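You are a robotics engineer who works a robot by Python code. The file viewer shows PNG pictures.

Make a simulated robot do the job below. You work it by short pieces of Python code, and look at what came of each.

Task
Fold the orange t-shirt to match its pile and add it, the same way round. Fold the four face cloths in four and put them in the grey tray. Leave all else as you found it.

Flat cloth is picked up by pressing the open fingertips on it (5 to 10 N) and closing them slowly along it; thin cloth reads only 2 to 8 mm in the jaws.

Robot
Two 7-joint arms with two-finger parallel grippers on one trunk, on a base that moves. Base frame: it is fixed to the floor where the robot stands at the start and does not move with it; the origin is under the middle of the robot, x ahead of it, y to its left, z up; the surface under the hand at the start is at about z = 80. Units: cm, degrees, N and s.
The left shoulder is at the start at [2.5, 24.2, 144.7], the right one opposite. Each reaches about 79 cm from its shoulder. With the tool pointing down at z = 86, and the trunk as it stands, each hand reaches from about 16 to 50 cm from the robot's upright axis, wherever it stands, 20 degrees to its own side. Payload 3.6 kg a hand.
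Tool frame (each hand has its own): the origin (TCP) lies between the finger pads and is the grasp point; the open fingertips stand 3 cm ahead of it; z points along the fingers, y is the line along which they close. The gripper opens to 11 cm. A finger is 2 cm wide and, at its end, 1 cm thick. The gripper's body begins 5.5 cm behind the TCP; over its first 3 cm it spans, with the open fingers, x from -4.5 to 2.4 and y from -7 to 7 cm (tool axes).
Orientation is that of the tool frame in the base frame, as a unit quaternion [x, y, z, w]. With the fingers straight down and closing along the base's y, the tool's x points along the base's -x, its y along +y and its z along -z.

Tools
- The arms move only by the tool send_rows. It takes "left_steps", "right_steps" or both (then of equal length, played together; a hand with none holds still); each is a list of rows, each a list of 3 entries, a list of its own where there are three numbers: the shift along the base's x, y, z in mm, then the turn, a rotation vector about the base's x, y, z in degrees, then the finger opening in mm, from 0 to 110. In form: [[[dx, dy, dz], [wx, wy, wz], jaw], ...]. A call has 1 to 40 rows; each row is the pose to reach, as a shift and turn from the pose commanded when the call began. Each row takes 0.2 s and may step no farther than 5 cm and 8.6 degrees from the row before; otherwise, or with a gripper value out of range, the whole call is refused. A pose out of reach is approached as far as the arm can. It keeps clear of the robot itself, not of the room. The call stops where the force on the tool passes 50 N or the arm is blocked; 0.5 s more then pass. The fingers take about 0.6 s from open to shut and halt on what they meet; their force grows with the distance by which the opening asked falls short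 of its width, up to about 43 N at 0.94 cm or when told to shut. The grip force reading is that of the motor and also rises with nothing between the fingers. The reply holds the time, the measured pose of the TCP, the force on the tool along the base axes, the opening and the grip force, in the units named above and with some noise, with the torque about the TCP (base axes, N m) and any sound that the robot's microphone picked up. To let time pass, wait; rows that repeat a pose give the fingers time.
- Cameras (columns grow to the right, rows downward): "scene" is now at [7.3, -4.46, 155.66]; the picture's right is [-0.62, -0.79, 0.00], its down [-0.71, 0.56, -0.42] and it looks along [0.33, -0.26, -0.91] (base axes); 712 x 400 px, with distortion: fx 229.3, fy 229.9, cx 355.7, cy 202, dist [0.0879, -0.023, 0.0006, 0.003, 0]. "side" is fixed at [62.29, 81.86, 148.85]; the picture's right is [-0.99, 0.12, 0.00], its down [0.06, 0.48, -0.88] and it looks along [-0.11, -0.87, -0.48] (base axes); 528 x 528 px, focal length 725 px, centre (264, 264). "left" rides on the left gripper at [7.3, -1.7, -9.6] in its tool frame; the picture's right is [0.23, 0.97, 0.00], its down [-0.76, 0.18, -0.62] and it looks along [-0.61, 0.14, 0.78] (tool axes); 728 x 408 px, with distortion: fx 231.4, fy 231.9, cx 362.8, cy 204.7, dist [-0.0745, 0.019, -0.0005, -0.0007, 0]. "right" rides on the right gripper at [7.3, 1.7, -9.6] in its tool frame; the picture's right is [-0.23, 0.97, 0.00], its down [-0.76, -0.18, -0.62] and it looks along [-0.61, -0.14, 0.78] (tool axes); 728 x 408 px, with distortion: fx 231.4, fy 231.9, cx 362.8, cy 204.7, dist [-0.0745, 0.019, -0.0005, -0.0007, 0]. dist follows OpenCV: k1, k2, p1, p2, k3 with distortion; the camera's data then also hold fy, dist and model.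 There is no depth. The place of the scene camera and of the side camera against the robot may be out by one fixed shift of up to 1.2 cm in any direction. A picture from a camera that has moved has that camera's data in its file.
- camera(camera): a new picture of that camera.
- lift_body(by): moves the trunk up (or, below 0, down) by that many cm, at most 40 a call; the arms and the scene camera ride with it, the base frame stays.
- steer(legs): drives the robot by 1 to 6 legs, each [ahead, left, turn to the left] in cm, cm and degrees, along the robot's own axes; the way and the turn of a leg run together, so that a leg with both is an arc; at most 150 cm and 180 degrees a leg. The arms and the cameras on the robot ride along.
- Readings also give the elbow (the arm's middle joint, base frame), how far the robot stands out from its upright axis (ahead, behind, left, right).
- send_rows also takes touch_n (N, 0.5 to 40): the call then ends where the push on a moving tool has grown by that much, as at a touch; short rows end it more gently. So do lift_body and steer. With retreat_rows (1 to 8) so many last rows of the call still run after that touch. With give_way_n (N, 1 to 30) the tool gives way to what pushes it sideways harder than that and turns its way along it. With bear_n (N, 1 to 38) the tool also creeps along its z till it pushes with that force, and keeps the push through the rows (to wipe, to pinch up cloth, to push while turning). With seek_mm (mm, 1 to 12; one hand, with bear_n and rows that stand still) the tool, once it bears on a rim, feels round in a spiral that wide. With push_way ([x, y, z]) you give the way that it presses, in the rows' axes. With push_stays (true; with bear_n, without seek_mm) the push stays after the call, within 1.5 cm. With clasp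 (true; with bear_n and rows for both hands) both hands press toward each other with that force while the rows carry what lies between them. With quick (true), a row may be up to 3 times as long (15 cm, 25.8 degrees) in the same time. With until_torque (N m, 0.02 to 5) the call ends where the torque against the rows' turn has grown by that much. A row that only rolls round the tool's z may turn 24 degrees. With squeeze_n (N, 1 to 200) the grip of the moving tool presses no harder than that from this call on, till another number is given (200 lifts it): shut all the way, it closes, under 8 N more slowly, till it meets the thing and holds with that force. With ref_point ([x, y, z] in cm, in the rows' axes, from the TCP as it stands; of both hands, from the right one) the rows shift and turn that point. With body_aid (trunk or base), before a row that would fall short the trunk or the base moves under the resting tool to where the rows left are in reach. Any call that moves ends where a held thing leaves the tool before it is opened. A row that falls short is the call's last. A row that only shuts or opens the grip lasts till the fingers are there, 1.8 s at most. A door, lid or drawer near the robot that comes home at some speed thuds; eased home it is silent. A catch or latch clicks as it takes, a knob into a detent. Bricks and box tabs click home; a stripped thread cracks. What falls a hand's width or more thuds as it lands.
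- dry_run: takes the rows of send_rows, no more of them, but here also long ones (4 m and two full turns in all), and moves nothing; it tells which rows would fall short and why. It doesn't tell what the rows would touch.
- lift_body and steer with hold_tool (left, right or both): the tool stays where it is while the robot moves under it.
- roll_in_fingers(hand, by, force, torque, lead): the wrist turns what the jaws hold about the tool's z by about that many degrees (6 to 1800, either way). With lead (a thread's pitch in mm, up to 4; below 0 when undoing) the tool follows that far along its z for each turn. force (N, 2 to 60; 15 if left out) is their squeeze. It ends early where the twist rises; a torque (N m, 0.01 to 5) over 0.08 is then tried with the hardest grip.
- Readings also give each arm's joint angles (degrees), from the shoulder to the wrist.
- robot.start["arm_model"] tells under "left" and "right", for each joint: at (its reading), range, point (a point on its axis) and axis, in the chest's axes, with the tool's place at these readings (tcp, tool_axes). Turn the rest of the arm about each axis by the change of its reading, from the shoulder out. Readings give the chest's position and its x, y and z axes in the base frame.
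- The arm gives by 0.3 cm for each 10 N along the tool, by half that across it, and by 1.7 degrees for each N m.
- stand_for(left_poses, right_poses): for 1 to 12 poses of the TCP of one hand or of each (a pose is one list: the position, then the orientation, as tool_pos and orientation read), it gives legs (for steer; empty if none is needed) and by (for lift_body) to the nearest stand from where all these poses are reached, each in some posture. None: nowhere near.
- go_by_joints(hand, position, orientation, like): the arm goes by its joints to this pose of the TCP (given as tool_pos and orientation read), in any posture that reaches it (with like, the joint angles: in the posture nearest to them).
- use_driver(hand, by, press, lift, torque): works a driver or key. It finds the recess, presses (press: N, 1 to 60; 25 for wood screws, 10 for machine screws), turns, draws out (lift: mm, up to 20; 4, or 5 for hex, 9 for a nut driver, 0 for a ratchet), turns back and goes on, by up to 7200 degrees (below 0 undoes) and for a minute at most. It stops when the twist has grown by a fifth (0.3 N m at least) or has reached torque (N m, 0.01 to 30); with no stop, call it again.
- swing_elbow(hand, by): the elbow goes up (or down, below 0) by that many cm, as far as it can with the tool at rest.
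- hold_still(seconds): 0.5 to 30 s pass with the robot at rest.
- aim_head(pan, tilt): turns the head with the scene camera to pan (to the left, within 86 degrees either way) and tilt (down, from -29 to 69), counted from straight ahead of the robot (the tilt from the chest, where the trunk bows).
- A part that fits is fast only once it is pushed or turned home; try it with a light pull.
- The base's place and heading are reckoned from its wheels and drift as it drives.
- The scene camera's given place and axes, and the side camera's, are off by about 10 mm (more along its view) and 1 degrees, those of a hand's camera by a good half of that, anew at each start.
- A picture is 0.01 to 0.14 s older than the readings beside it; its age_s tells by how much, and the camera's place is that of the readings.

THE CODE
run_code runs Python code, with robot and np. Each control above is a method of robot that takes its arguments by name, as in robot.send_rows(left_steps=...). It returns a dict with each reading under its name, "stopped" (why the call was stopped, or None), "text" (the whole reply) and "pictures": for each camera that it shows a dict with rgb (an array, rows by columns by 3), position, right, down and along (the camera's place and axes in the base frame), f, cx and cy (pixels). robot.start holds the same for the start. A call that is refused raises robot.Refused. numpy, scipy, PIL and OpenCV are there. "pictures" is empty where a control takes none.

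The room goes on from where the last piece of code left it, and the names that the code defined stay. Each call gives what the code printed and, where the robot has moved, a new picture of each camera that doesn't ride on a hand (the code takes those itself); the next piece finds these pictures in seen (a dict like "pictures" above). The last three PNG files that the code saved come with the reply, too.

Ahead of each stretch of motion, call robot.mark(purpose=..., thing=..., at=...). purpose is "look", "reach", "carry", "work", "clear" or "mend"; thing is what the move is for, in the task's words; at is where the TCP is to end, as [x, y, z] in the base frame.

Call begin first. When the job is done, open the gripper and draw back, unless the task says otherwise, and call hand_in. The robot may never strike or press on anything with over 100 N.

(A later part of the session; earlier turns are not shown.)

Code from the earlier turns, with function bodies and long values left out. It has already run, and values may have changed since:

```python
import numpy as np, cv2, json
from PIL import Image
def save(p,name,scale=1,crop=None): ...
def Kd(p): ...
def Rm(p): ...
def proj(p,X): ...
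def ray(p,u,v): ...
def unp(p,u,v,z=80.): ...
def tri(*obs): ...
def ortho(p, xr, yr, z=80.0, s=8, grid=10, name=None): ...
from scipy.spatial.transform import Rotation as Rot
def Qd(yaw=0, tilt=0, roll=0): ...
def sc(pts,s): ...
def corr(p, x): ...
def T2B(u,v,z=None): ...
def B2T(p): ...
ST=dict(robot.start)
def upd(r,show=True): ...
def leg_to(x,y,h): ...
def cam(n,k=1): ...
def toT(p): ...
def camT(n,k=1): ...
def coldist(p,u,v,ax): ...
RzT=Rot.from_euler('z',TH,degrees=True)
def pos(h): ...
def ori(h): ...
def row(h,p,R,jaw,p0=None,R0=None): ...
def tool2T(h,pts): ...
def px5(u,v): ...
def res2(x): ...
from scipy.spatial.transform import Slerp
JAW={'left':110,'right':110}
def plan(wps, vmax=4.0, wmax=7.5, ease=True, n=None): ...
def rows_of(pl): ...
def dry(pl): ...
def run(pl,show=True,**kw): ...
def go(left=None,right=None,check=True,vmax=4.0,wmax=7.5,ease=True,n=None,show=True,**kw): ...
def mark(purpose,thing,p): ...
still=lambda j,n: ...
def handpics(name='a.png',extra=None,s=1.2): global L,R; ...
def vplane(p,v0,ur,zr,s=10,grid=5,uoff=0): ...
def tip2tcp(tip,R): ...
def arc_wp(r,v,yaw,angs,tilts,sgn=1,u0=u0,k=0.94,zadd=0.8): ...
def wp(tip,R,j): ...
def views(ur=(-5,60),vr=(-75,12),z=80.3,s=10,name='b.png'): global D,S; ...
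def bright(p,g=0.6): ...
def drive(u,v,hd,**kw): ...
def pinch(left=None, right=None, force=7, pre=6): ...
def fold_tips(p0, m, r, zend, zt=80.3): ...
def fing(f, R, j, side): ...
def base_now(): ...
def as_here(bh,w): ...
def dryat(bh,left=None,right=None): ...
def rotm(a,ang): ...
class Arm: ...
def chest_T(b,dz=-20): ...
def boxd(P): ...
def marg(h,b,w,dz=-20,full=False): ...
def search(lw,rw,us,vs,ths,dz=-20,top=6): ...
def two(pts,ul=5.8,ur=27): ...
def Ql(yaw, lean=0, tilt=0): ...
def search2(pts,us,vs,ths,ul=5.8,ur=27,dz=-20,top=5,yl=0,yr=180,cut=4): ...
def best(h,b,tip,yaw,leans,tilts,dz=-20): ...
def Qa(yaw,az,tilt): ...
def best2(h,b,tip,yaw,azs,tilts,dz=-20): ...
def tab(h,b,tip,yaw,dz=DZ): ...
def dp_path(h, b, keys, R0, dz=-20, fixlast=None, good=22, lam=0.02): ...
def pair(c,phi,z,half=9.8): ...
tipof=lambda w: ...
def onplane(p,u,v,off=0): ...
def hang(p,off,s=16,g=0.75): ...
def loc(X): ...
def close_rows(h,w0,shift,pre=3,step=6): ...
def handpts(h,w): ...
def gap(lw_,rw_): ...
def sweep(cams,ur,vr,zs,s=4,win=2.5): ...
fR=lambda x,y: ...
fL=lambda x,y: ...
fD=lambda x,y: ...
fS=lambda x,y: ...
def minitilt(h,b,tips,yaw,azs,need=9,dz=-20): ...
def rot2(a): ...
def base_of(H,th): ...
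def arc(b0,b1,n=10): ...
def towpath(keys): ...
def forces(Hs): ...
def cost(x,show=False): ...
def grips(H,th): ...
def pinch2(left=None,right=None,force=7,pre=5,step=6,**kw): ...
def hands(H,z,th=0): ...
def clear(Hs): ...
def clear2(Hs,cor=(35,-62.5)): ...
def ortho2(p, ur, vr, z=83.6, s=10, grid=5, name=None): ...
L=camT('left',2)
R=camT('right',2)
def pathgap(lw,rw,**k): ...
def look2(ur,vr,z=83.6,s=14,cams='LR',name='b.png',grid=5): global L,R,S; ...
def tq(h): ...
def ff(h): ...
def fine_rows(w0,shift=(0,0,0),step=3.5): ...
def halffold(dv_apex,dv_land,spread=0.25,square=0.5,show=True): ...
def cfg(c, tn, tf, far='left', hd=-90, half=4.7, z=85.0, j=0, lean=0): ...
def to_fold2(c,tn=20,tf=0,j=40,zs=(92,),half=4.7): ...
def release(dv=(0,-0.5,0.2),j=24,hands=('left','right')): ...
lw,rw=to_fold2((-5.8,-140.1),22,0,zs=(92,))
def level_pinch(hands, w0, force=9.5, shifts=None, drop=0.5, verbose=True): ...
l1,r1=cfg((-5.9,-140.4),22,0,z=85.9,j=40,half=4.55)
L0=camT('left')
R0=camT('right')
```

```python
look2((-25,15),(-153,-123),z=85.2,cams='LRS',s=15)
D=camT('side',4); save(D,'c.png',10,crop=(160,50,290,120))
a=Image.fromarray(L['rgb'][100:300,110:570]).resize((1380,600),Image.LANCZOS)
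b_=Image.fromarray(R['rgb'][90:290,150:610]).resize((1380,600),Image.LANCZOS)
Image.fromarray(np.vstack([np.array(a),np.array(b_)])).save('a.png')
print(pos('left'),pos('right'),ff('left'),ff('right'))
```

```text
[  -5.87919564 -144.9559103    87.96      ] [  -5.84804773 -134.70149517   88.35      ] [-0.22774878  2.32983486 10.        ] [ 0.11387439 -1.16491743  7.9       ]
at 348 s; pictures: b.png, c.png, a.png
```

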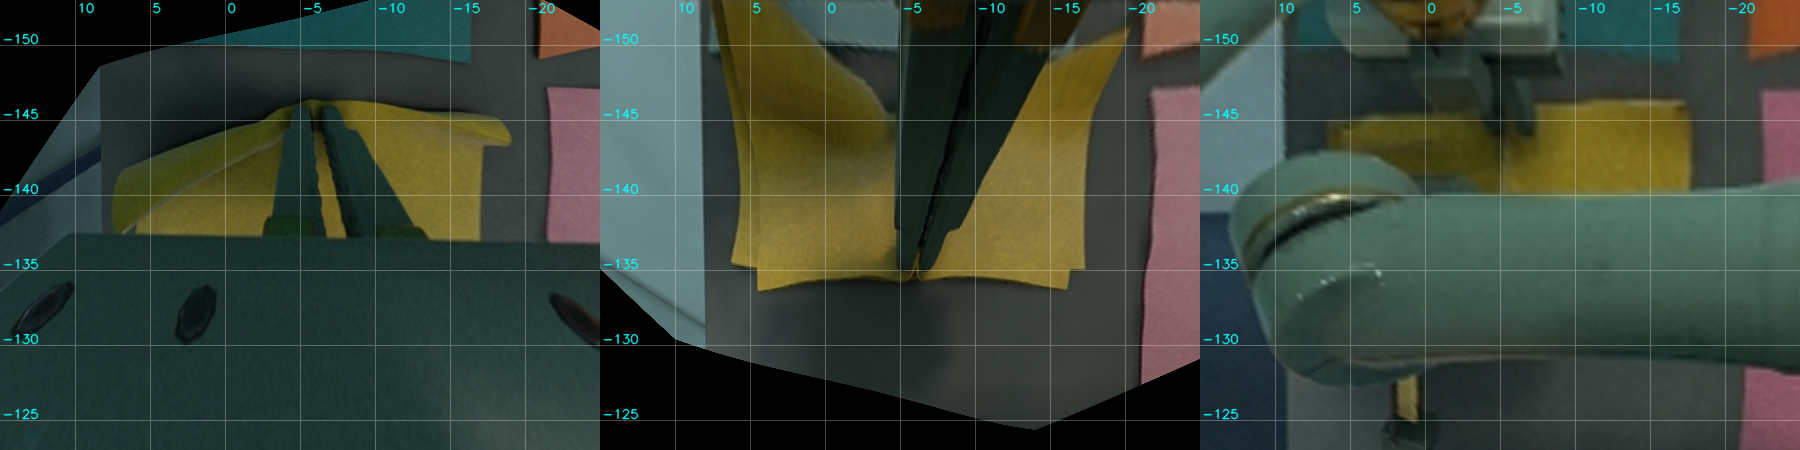

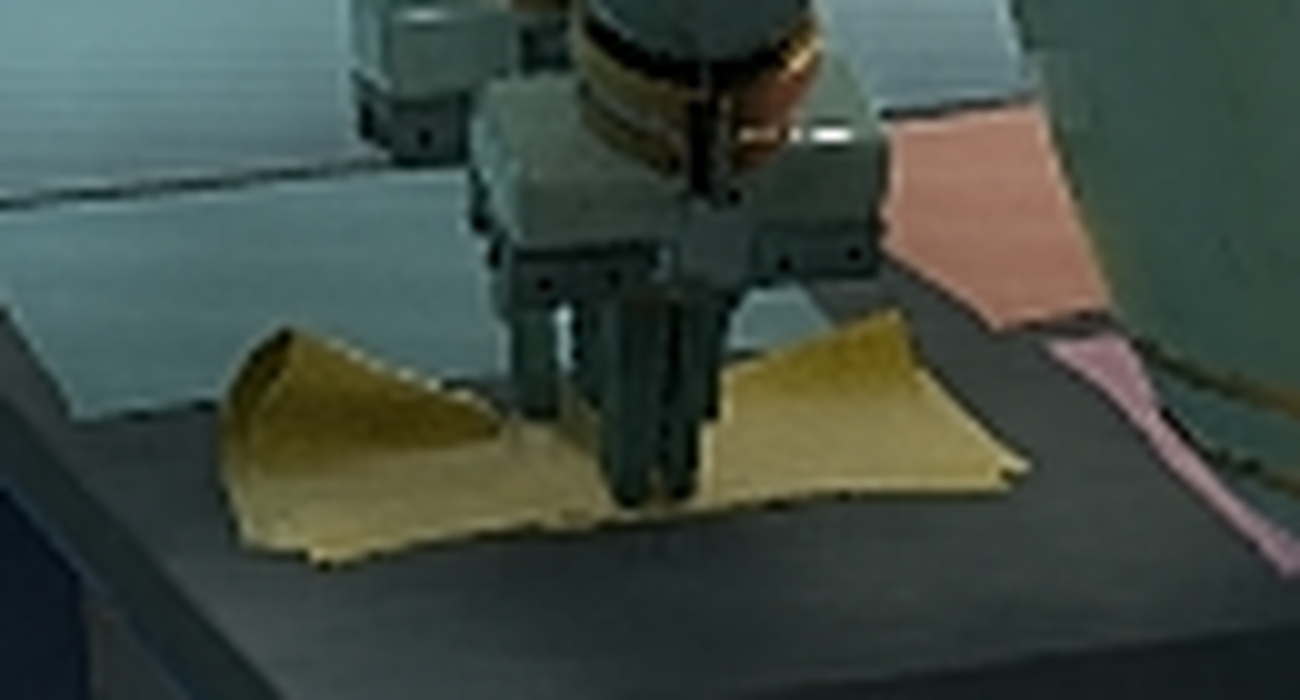

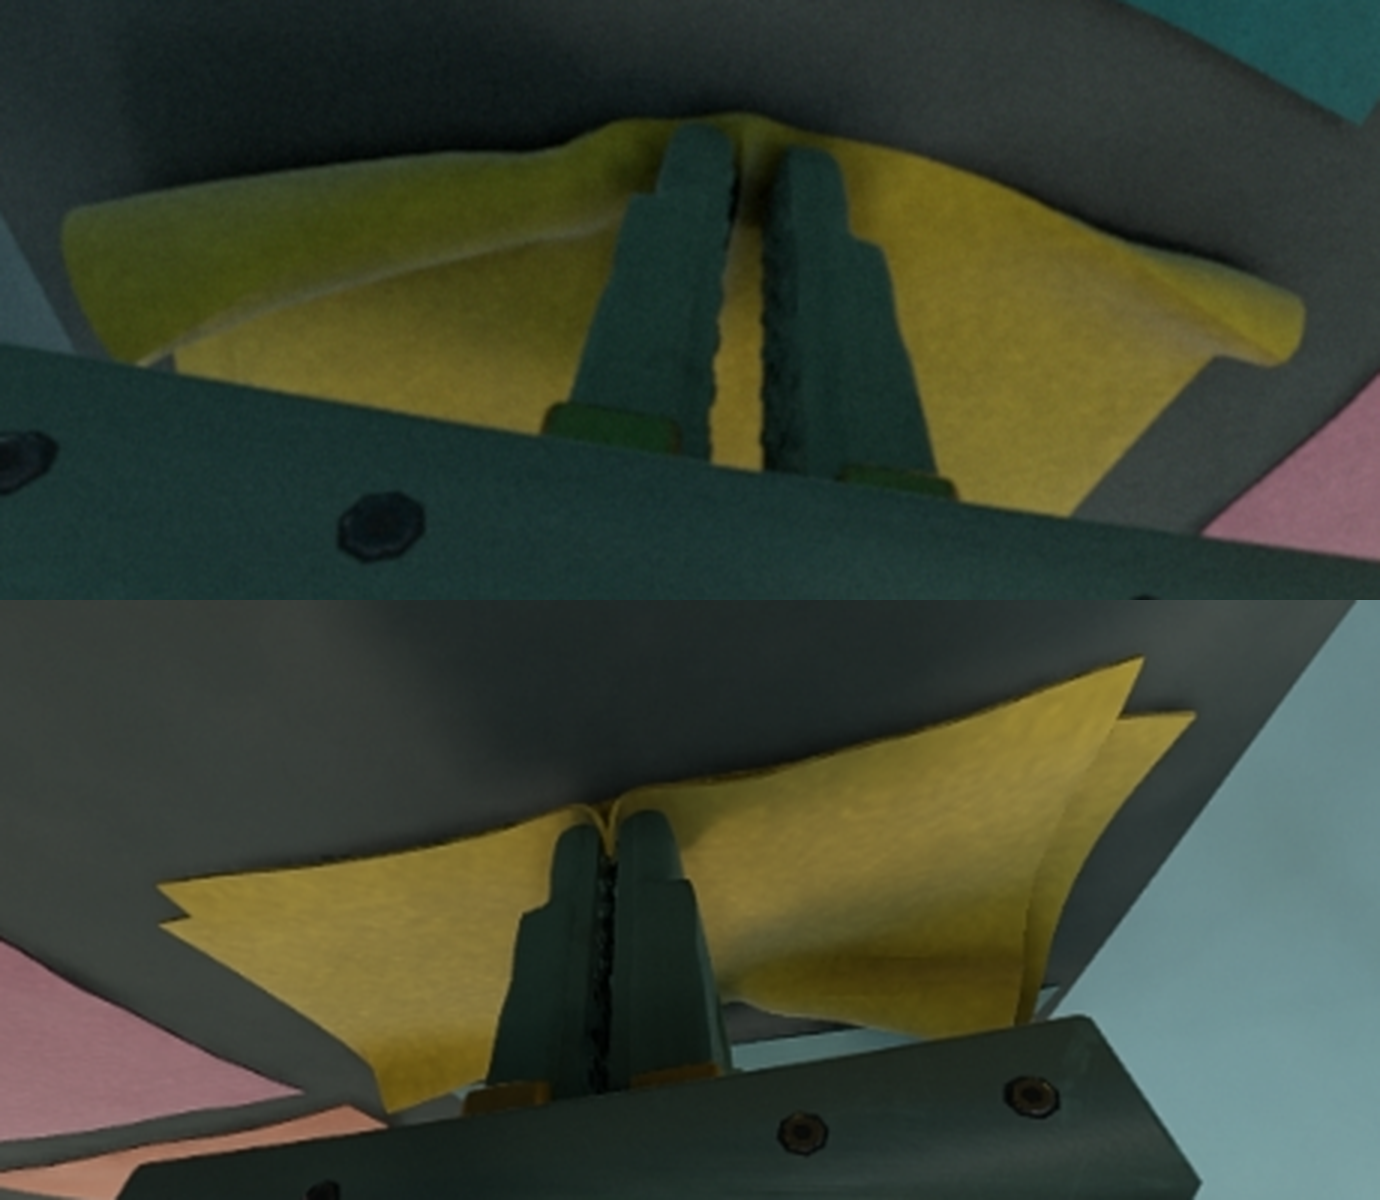

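```python
mark('mend','yellow face cloth',[-5.9,-146.3,88])
z0=[0,0,0]; d=RzT.apply([0,-14,0])
rows=[[[0.02*i,0,0],z0,float(j)] for i,j in enumerate((12,18,24,30,36,41))]+[[[float(a) for a in d*f],z0,41.] for f in(0.25,0.6,1,1)]
r=upd(robot.send_rows(left_steps=rows,right_steps=rows,bear_n=6,push_way=[0,0,-1])); JAW['left']=JAW['right']=41.
r=go(left=[(pos('left')+[0,0.3,1.6],ori('left'),41)],right=[(pos('right')+[0,1.5,1.6],ori('right'),41)],n=3,show=False)
look2((-25,15),(-153,-123),z=85.2,cams='LR',s=22)
D=camT('side',4); save(D,'c.png',10,crop=(160,50,290,120))
handpics('a.png')
```

```text
t 356.6 stopped None
  left T [  -5.85 -146.19   87.94] F [-0.4, 3.9, 5.3] w 4.12 g 0.1 elb [  11.7 -123.8  110.9] q [45.3, 24.3, -59.2, 77.3, 80.6, -104.5, -105.4]
  right T [  -5.74 -135.9    88.39] F [-1.7, 3.0, 6.4] w 4.03 g 0.1 elb [ -33.5 -123.7  112.4] q [50.2, -20.6, -92.9, 58.7, 55.0, -94.9, 116.6]
  base [25.01, -96.07, -75.2] [-23.4 -99.3] chest [25.6, -97.79, 131.84] [0.2558, -0.9652, -0.0549] out [58.0, 33.0, 42.0, 31.0]
   {"left joints allow a turn about the tool's z of": [60.0, -230.0], "right joints allow a turn about the tool's z of": [0.0, -290.0]}
at 358 s; pictures: scene, side, b.png, c.png, a.png
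```

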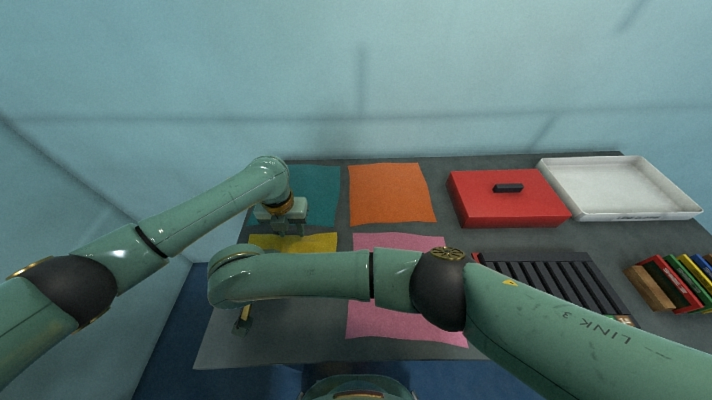

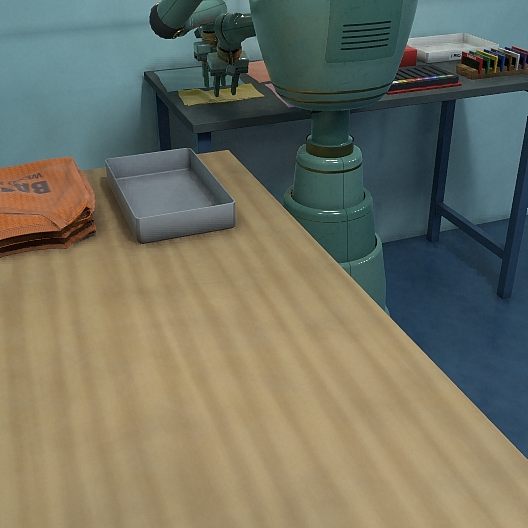

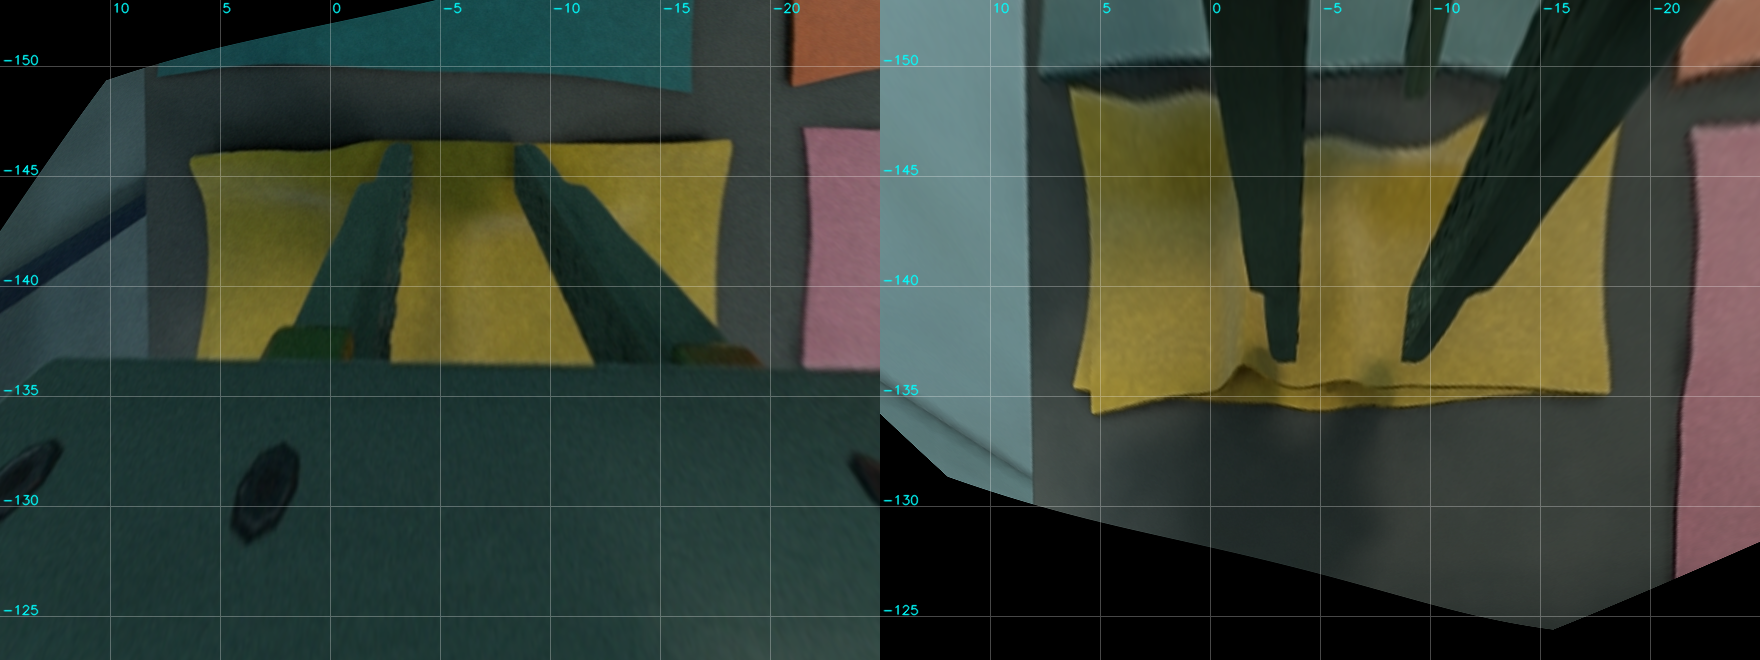

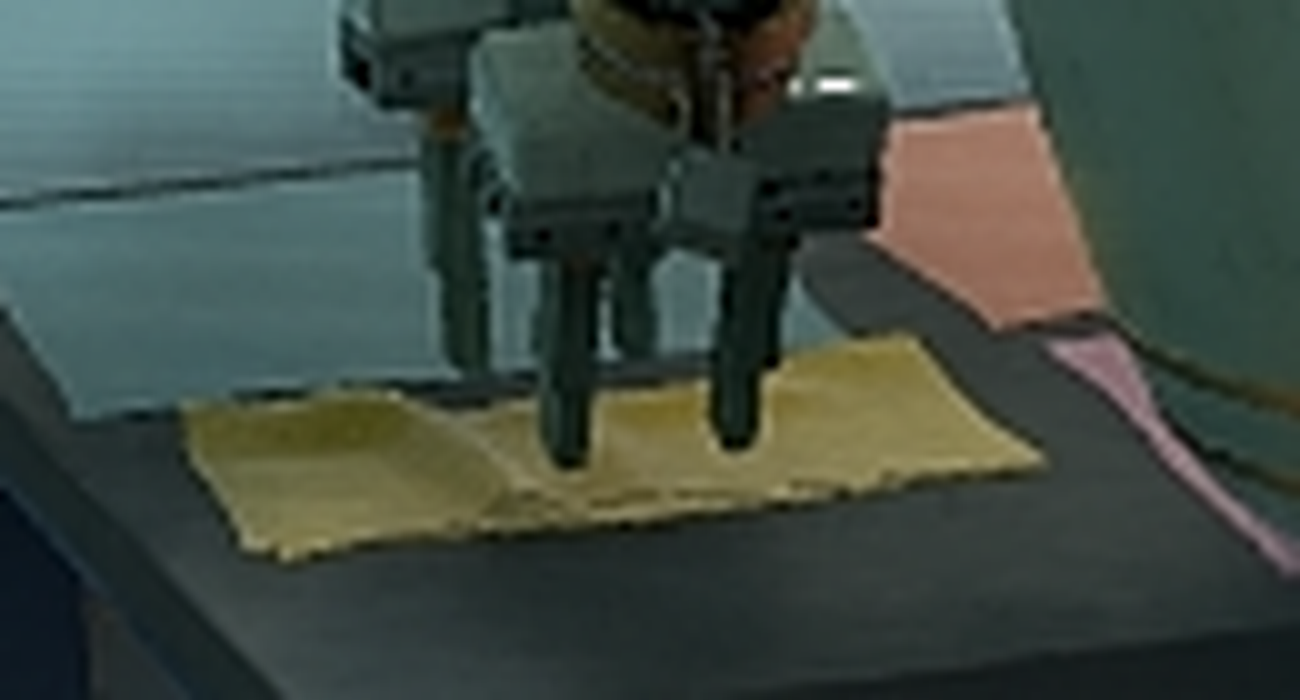

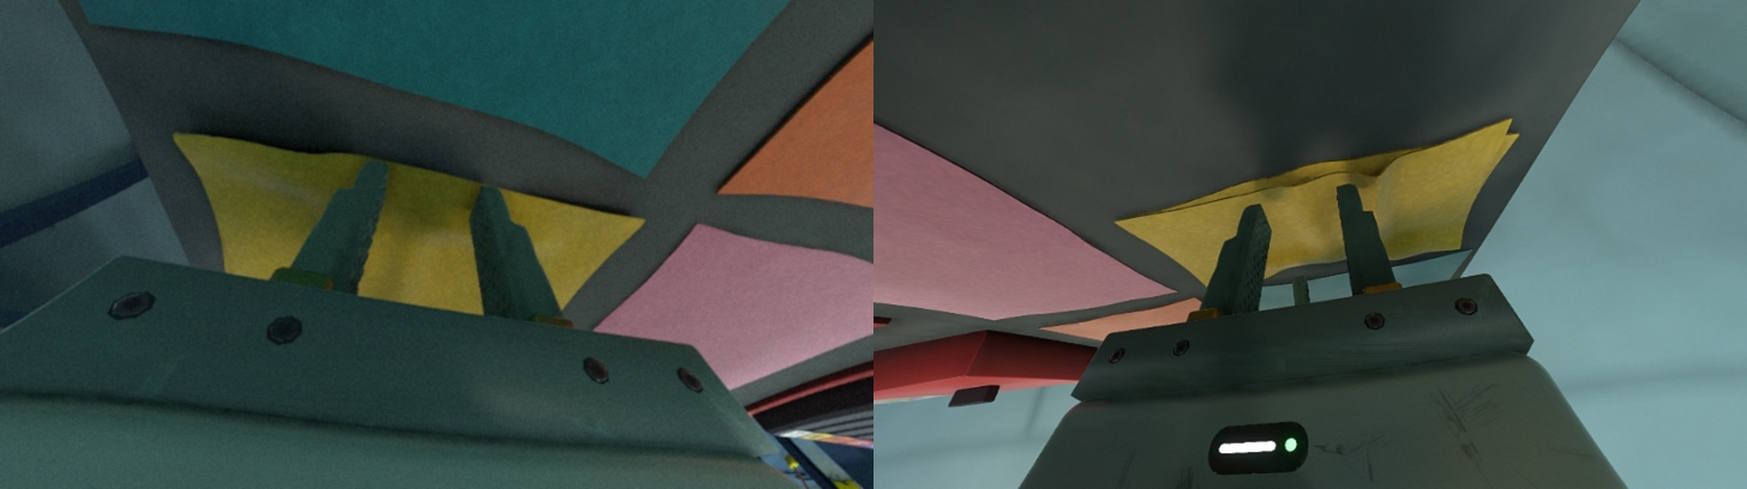

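```python
Rz=Rot.from_euler('z',-90,degrees=True)
l1=wp([-5.9,-145.55,85.6],Rz*Qd(0,-4,180),41); r1=wp([-5.9,-135.8,86.05],Rz*Qd(0,24,0),41)
mark('reach','yellow face cloth',list(l1[0]))
r=go(left=[l1],right=[r1],n=3,show=False)
L0=camT('left'); R0=camT('right')
r=level_pinch(('left','right'),41,force=9)
look2((-25,15),(-153,-123),z=85.2,cams='LR',s=22)
D=camT('side',4); save(D,'c.png',10,crop=(160,50,290,120))
handpics('a.png',extra=[L0,R0])
```

```text
left Fz 8.3 share 0.06 turn 0.0 z 87.95
right Fz 9.0 share -0.22 turn 0.0 z 88.25
stopped None [('left', 0.71, 27.6), ('right', 0.32, 43.0)] t 365.4
at 365 s; pictures: scene, side, b.png, c.png, a.png
```

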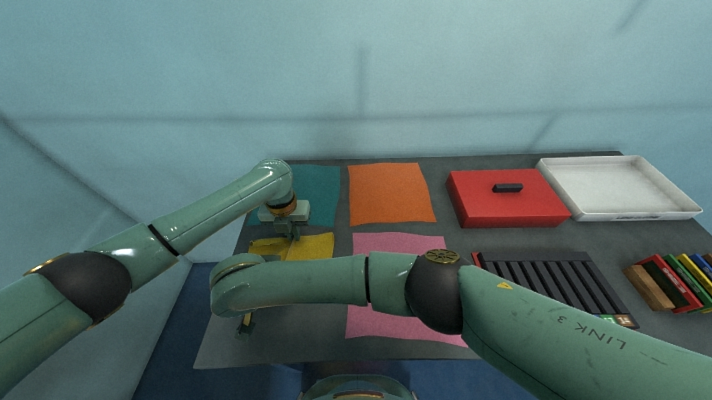

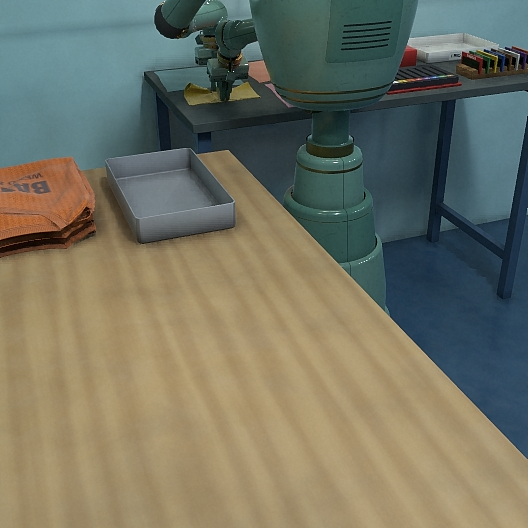

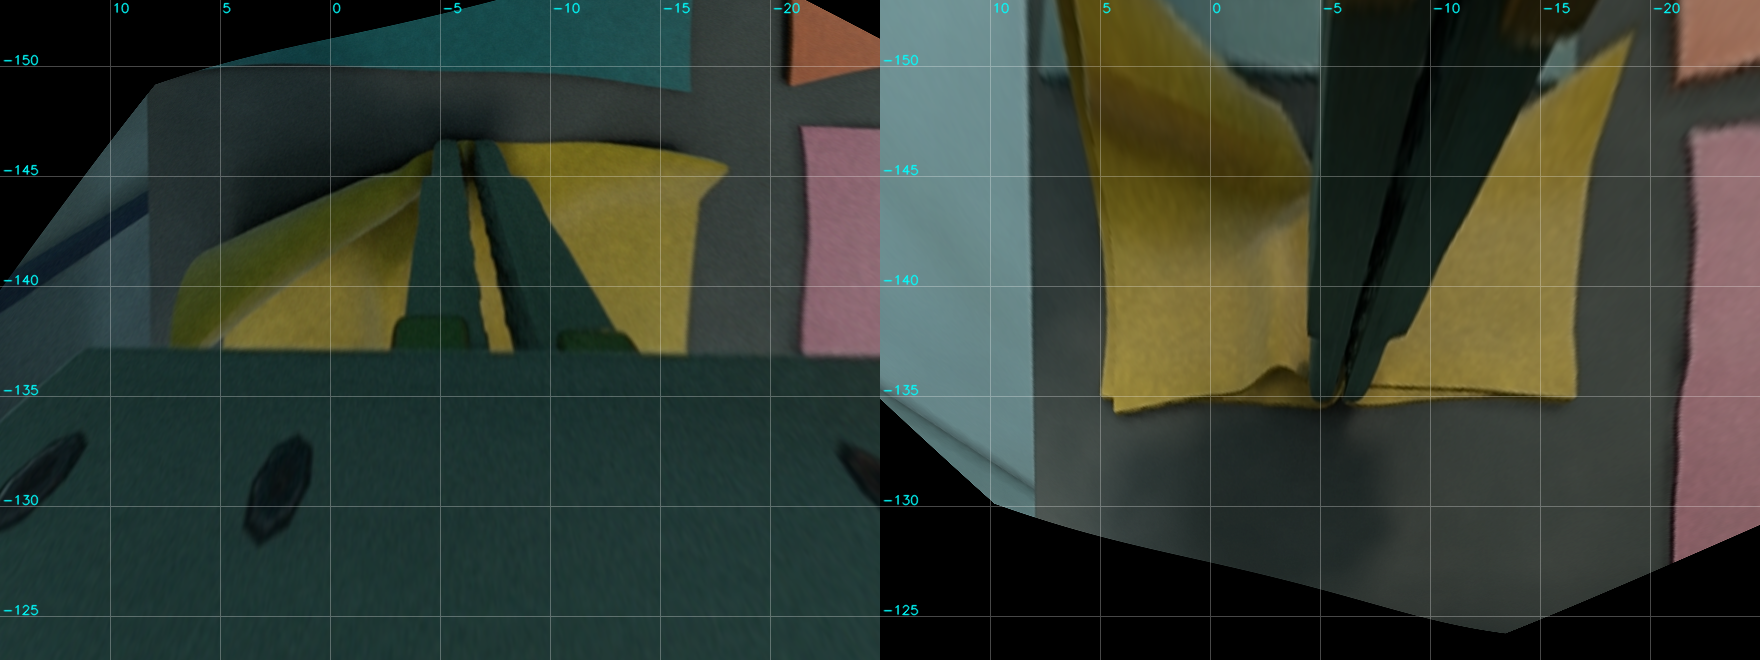

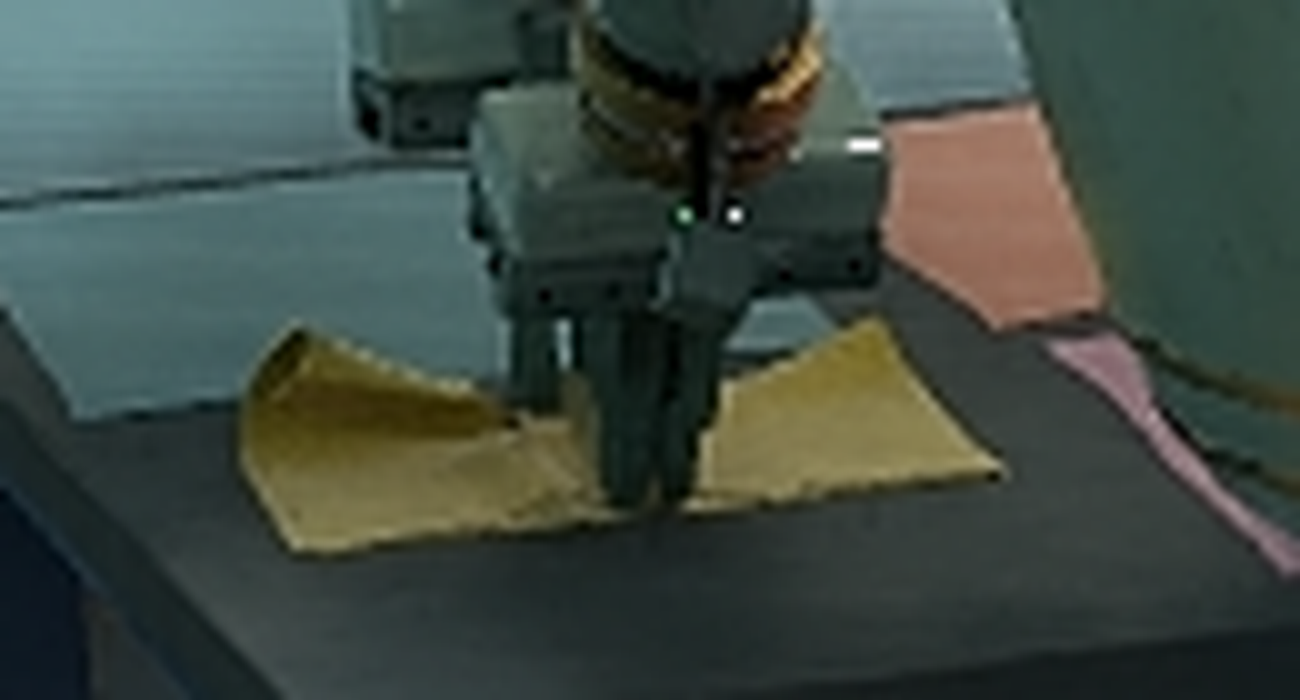

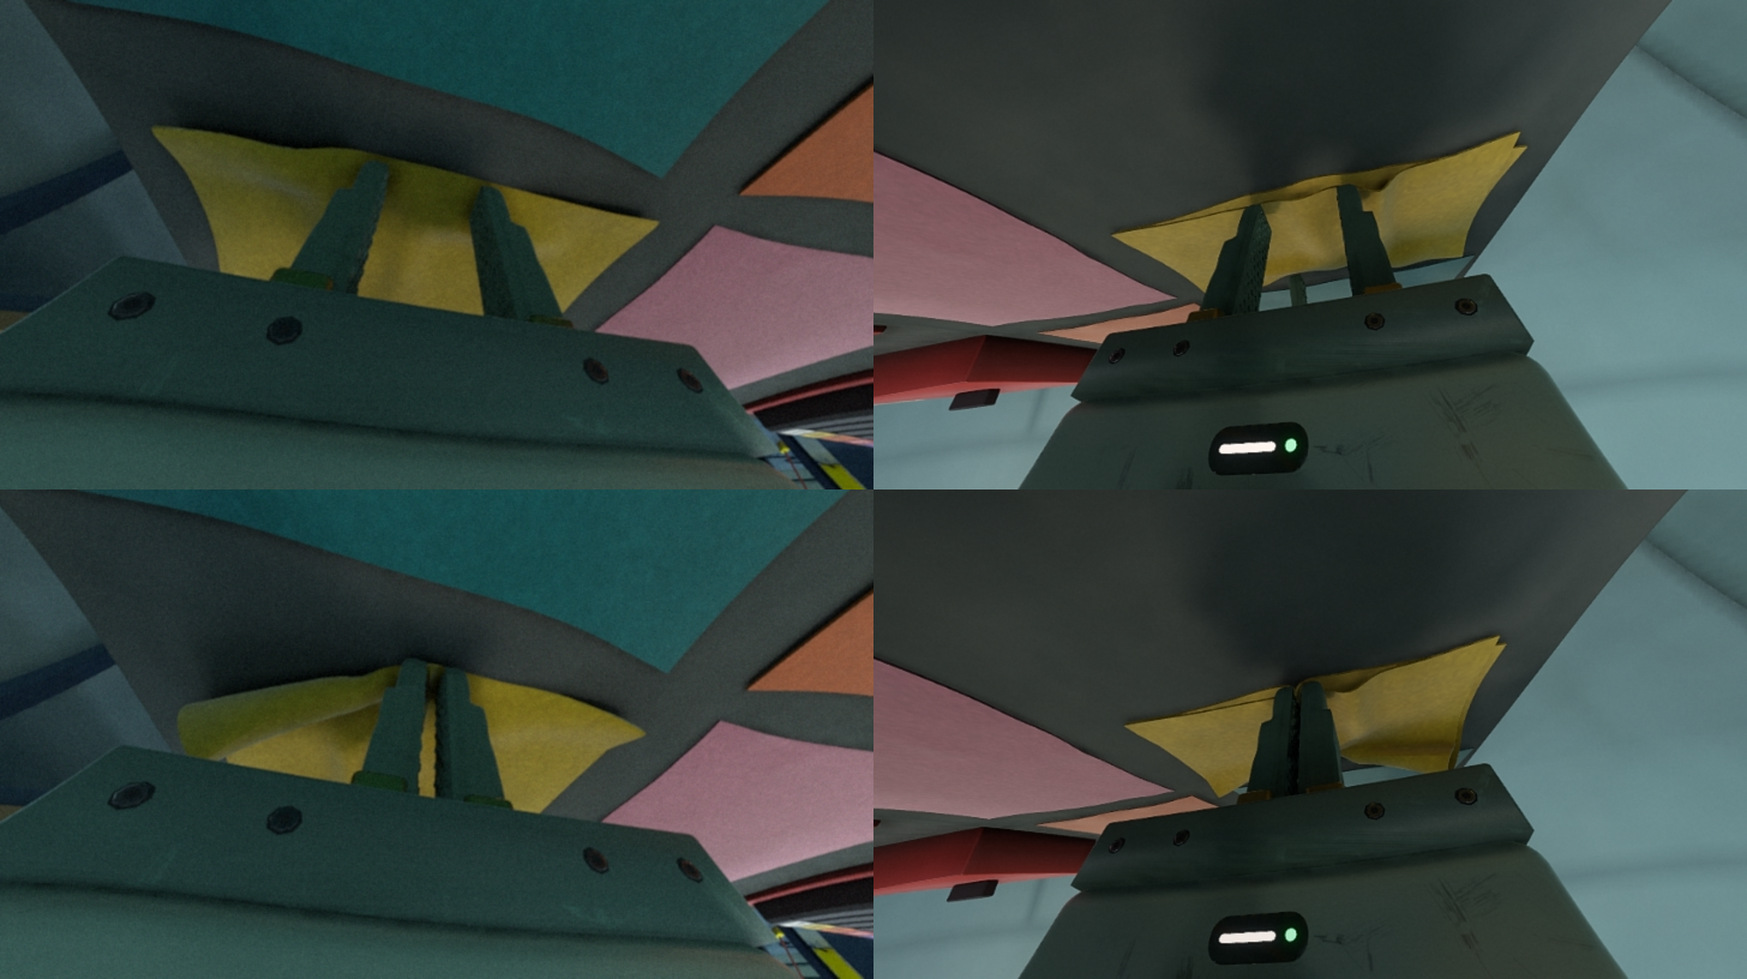

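```python
pl_,pr_=pos('left'),pos('right')
mark('work','yellow face cloth',list(pl_+[0,0,14]))
lw=[(pl_+[-0.5,0,6],ori('left'),0),(pl_+[-2,0,14.5],ori('left'),0)]; rw=[(pr_+[-0.5,0,6],ori('right'),0),(pr_+[-2,0,14.5],ori('right'),0)]
r=go(left=lw,right=rw,vmax=2.8)
D=camT('side',4); save(D,'c.png',8,crop=(150,0,300,120))
handpics('a.png')
```

```text
t 367.5 stopped None
  left T [  -7.89 -145.77  102.11] F [0.3, 1.9, 1.3] w 0.62 g 24.0 elb [  13.5 -128.   117.6] q [61.2, 28.0, -63.2, 91.1, 111.0, -128.1, -79.9]
  right T [  -7.83 -134.65  102.38] F [-0.2, -1.0, 0.3] w 0.32 g 42.8 elb [ -36.2 -127.2  114.7] q [56.9, -15.2, -81.7, 86.9, 77.1, -132.7, 137.7]
  base [25.01, -96.07, -75.2] [-23.4 -99.3] chest [25.67, -97.89, 131.77] [0.2558, -0.9651, -0.0561] out [58.0, 33.0, 44.0, 31.0]
   {"left joints allow a turn about the tool's z of": [100.0, -290.0], "right joints allow a turn about the tool's z of": [40.0, -310.0]}
at 369 s; pictures: scene, side, c.png, a.png
```

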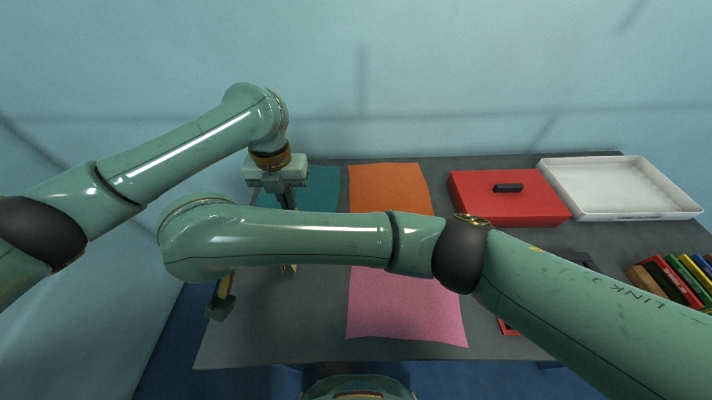

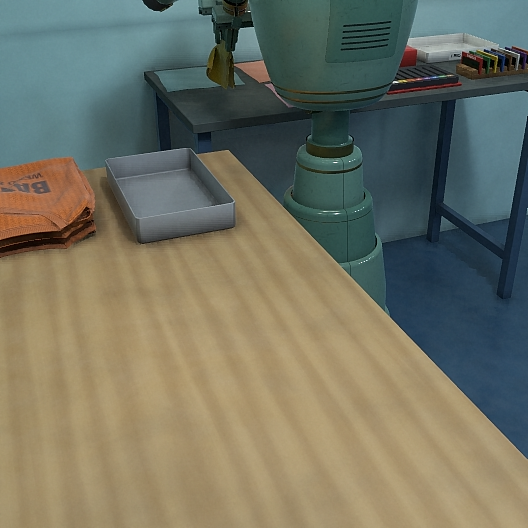

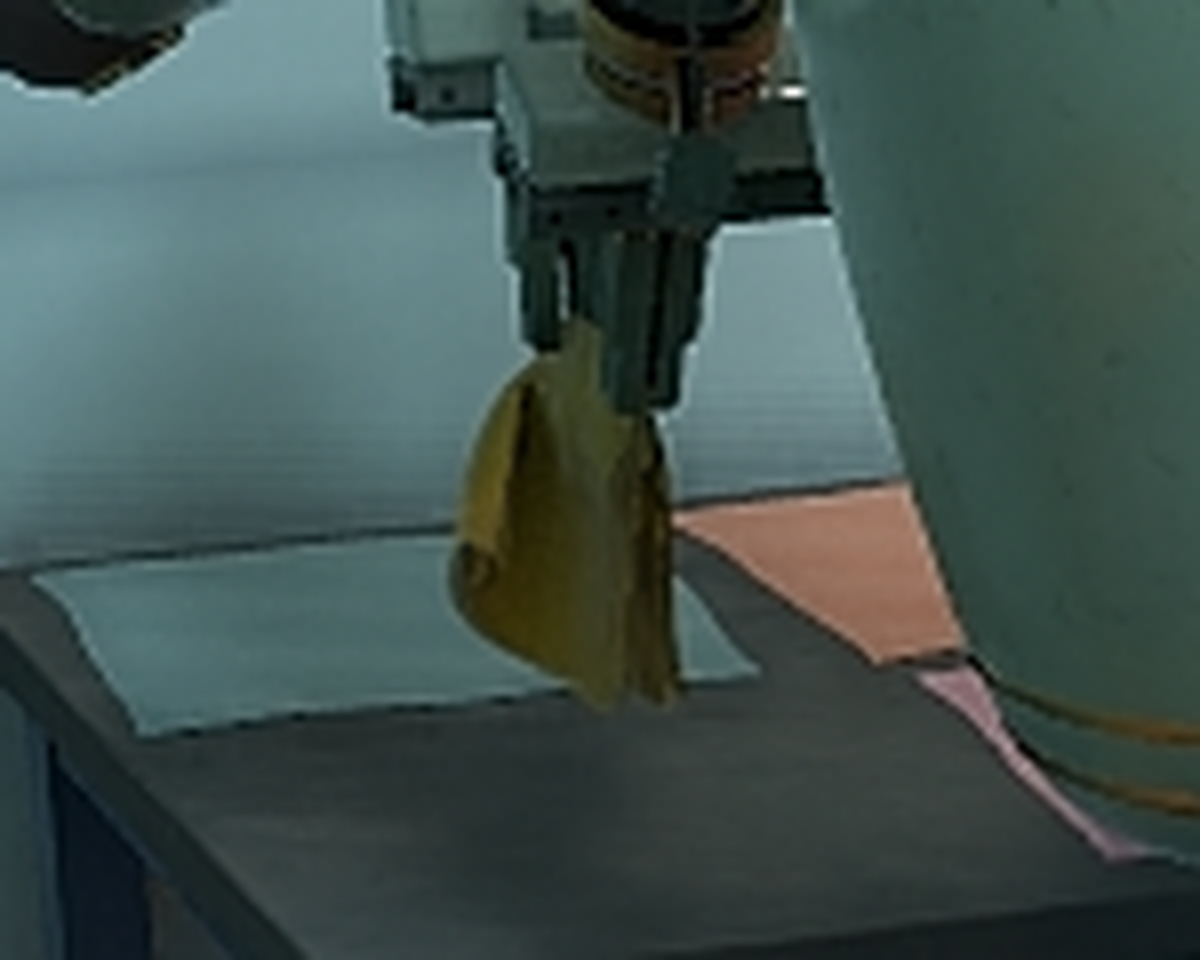

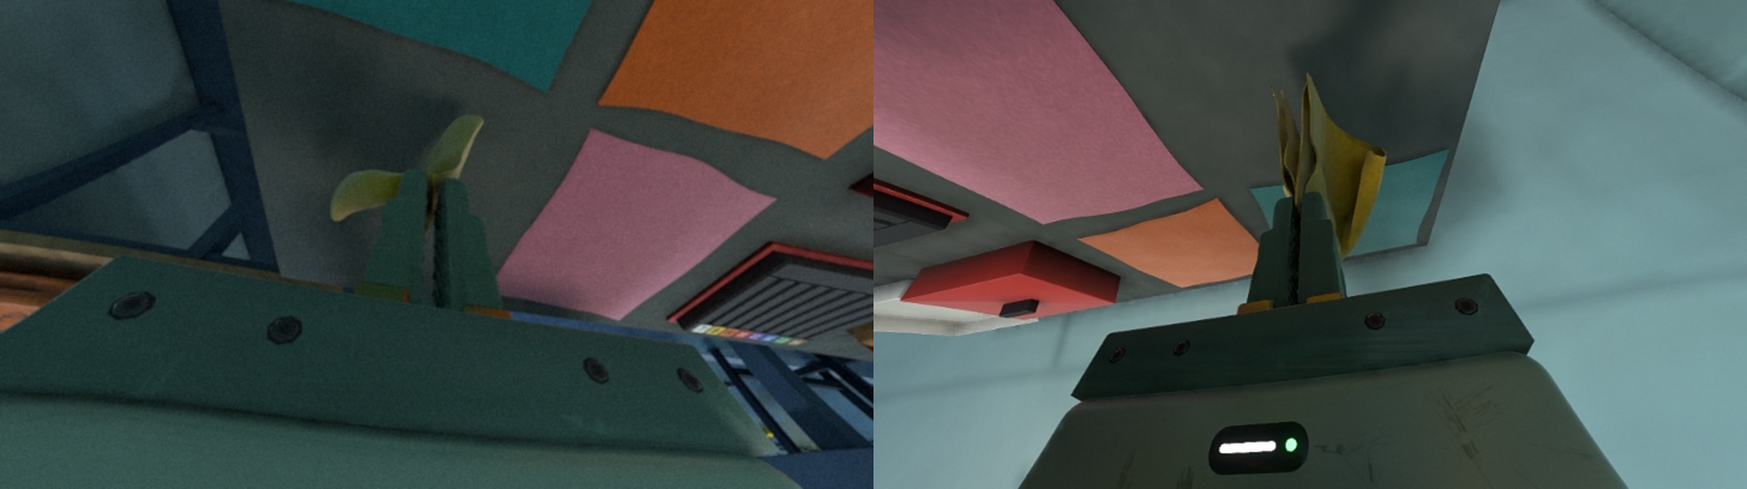

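```python
mark('carry','yellow face cloth',[29,-92,85])
r=drive(-19.5,-92,0)
S=camT('scene',2); D=camT('side',2); L=camT('left',2); R=camT('right',2)
ims=[ortho(c,(5,45),(-105,-55),z=85.3,s=12,grid=5) for c in(S,L,R)]
Image.fromarray(np.hstack(ims)).save('b.png')
save(D,'c.png',6,crop=(60,60,280,260))
handpics('a.png')
```

```text
leg [-2.6  8.7 89.6]
t 373.1 stopped None
  left T [ 27.55 -77.65 102.09] F [-1.9, 0.1, 1.4] w 0.18 g 43.0 elb [ 10.3 -55.8 117.6] q [61.2, 28.1, -63.2, 91.1, 111.1, -128.1, -80.0]
  right T [ 16.5  -77.31 102.39] F [1.1, -0.4, 0.1] w 0.32 g 43.2 elb [   8.3 -105.7  114.6] q [56.8, -15.0, -81.6, 87.1, 76.8, -132.3, 137.8]
  base [26.99, -88.19, 13.9] [-19.5 -92.1] chest [29.08, -87.43, 131.8] [0.9708, 0.2334, -0.0563] out [58.0, 32.0, 44.0, 31.0]
at 375 s; pictures: scene, side, b.png, c.png, a.png
```

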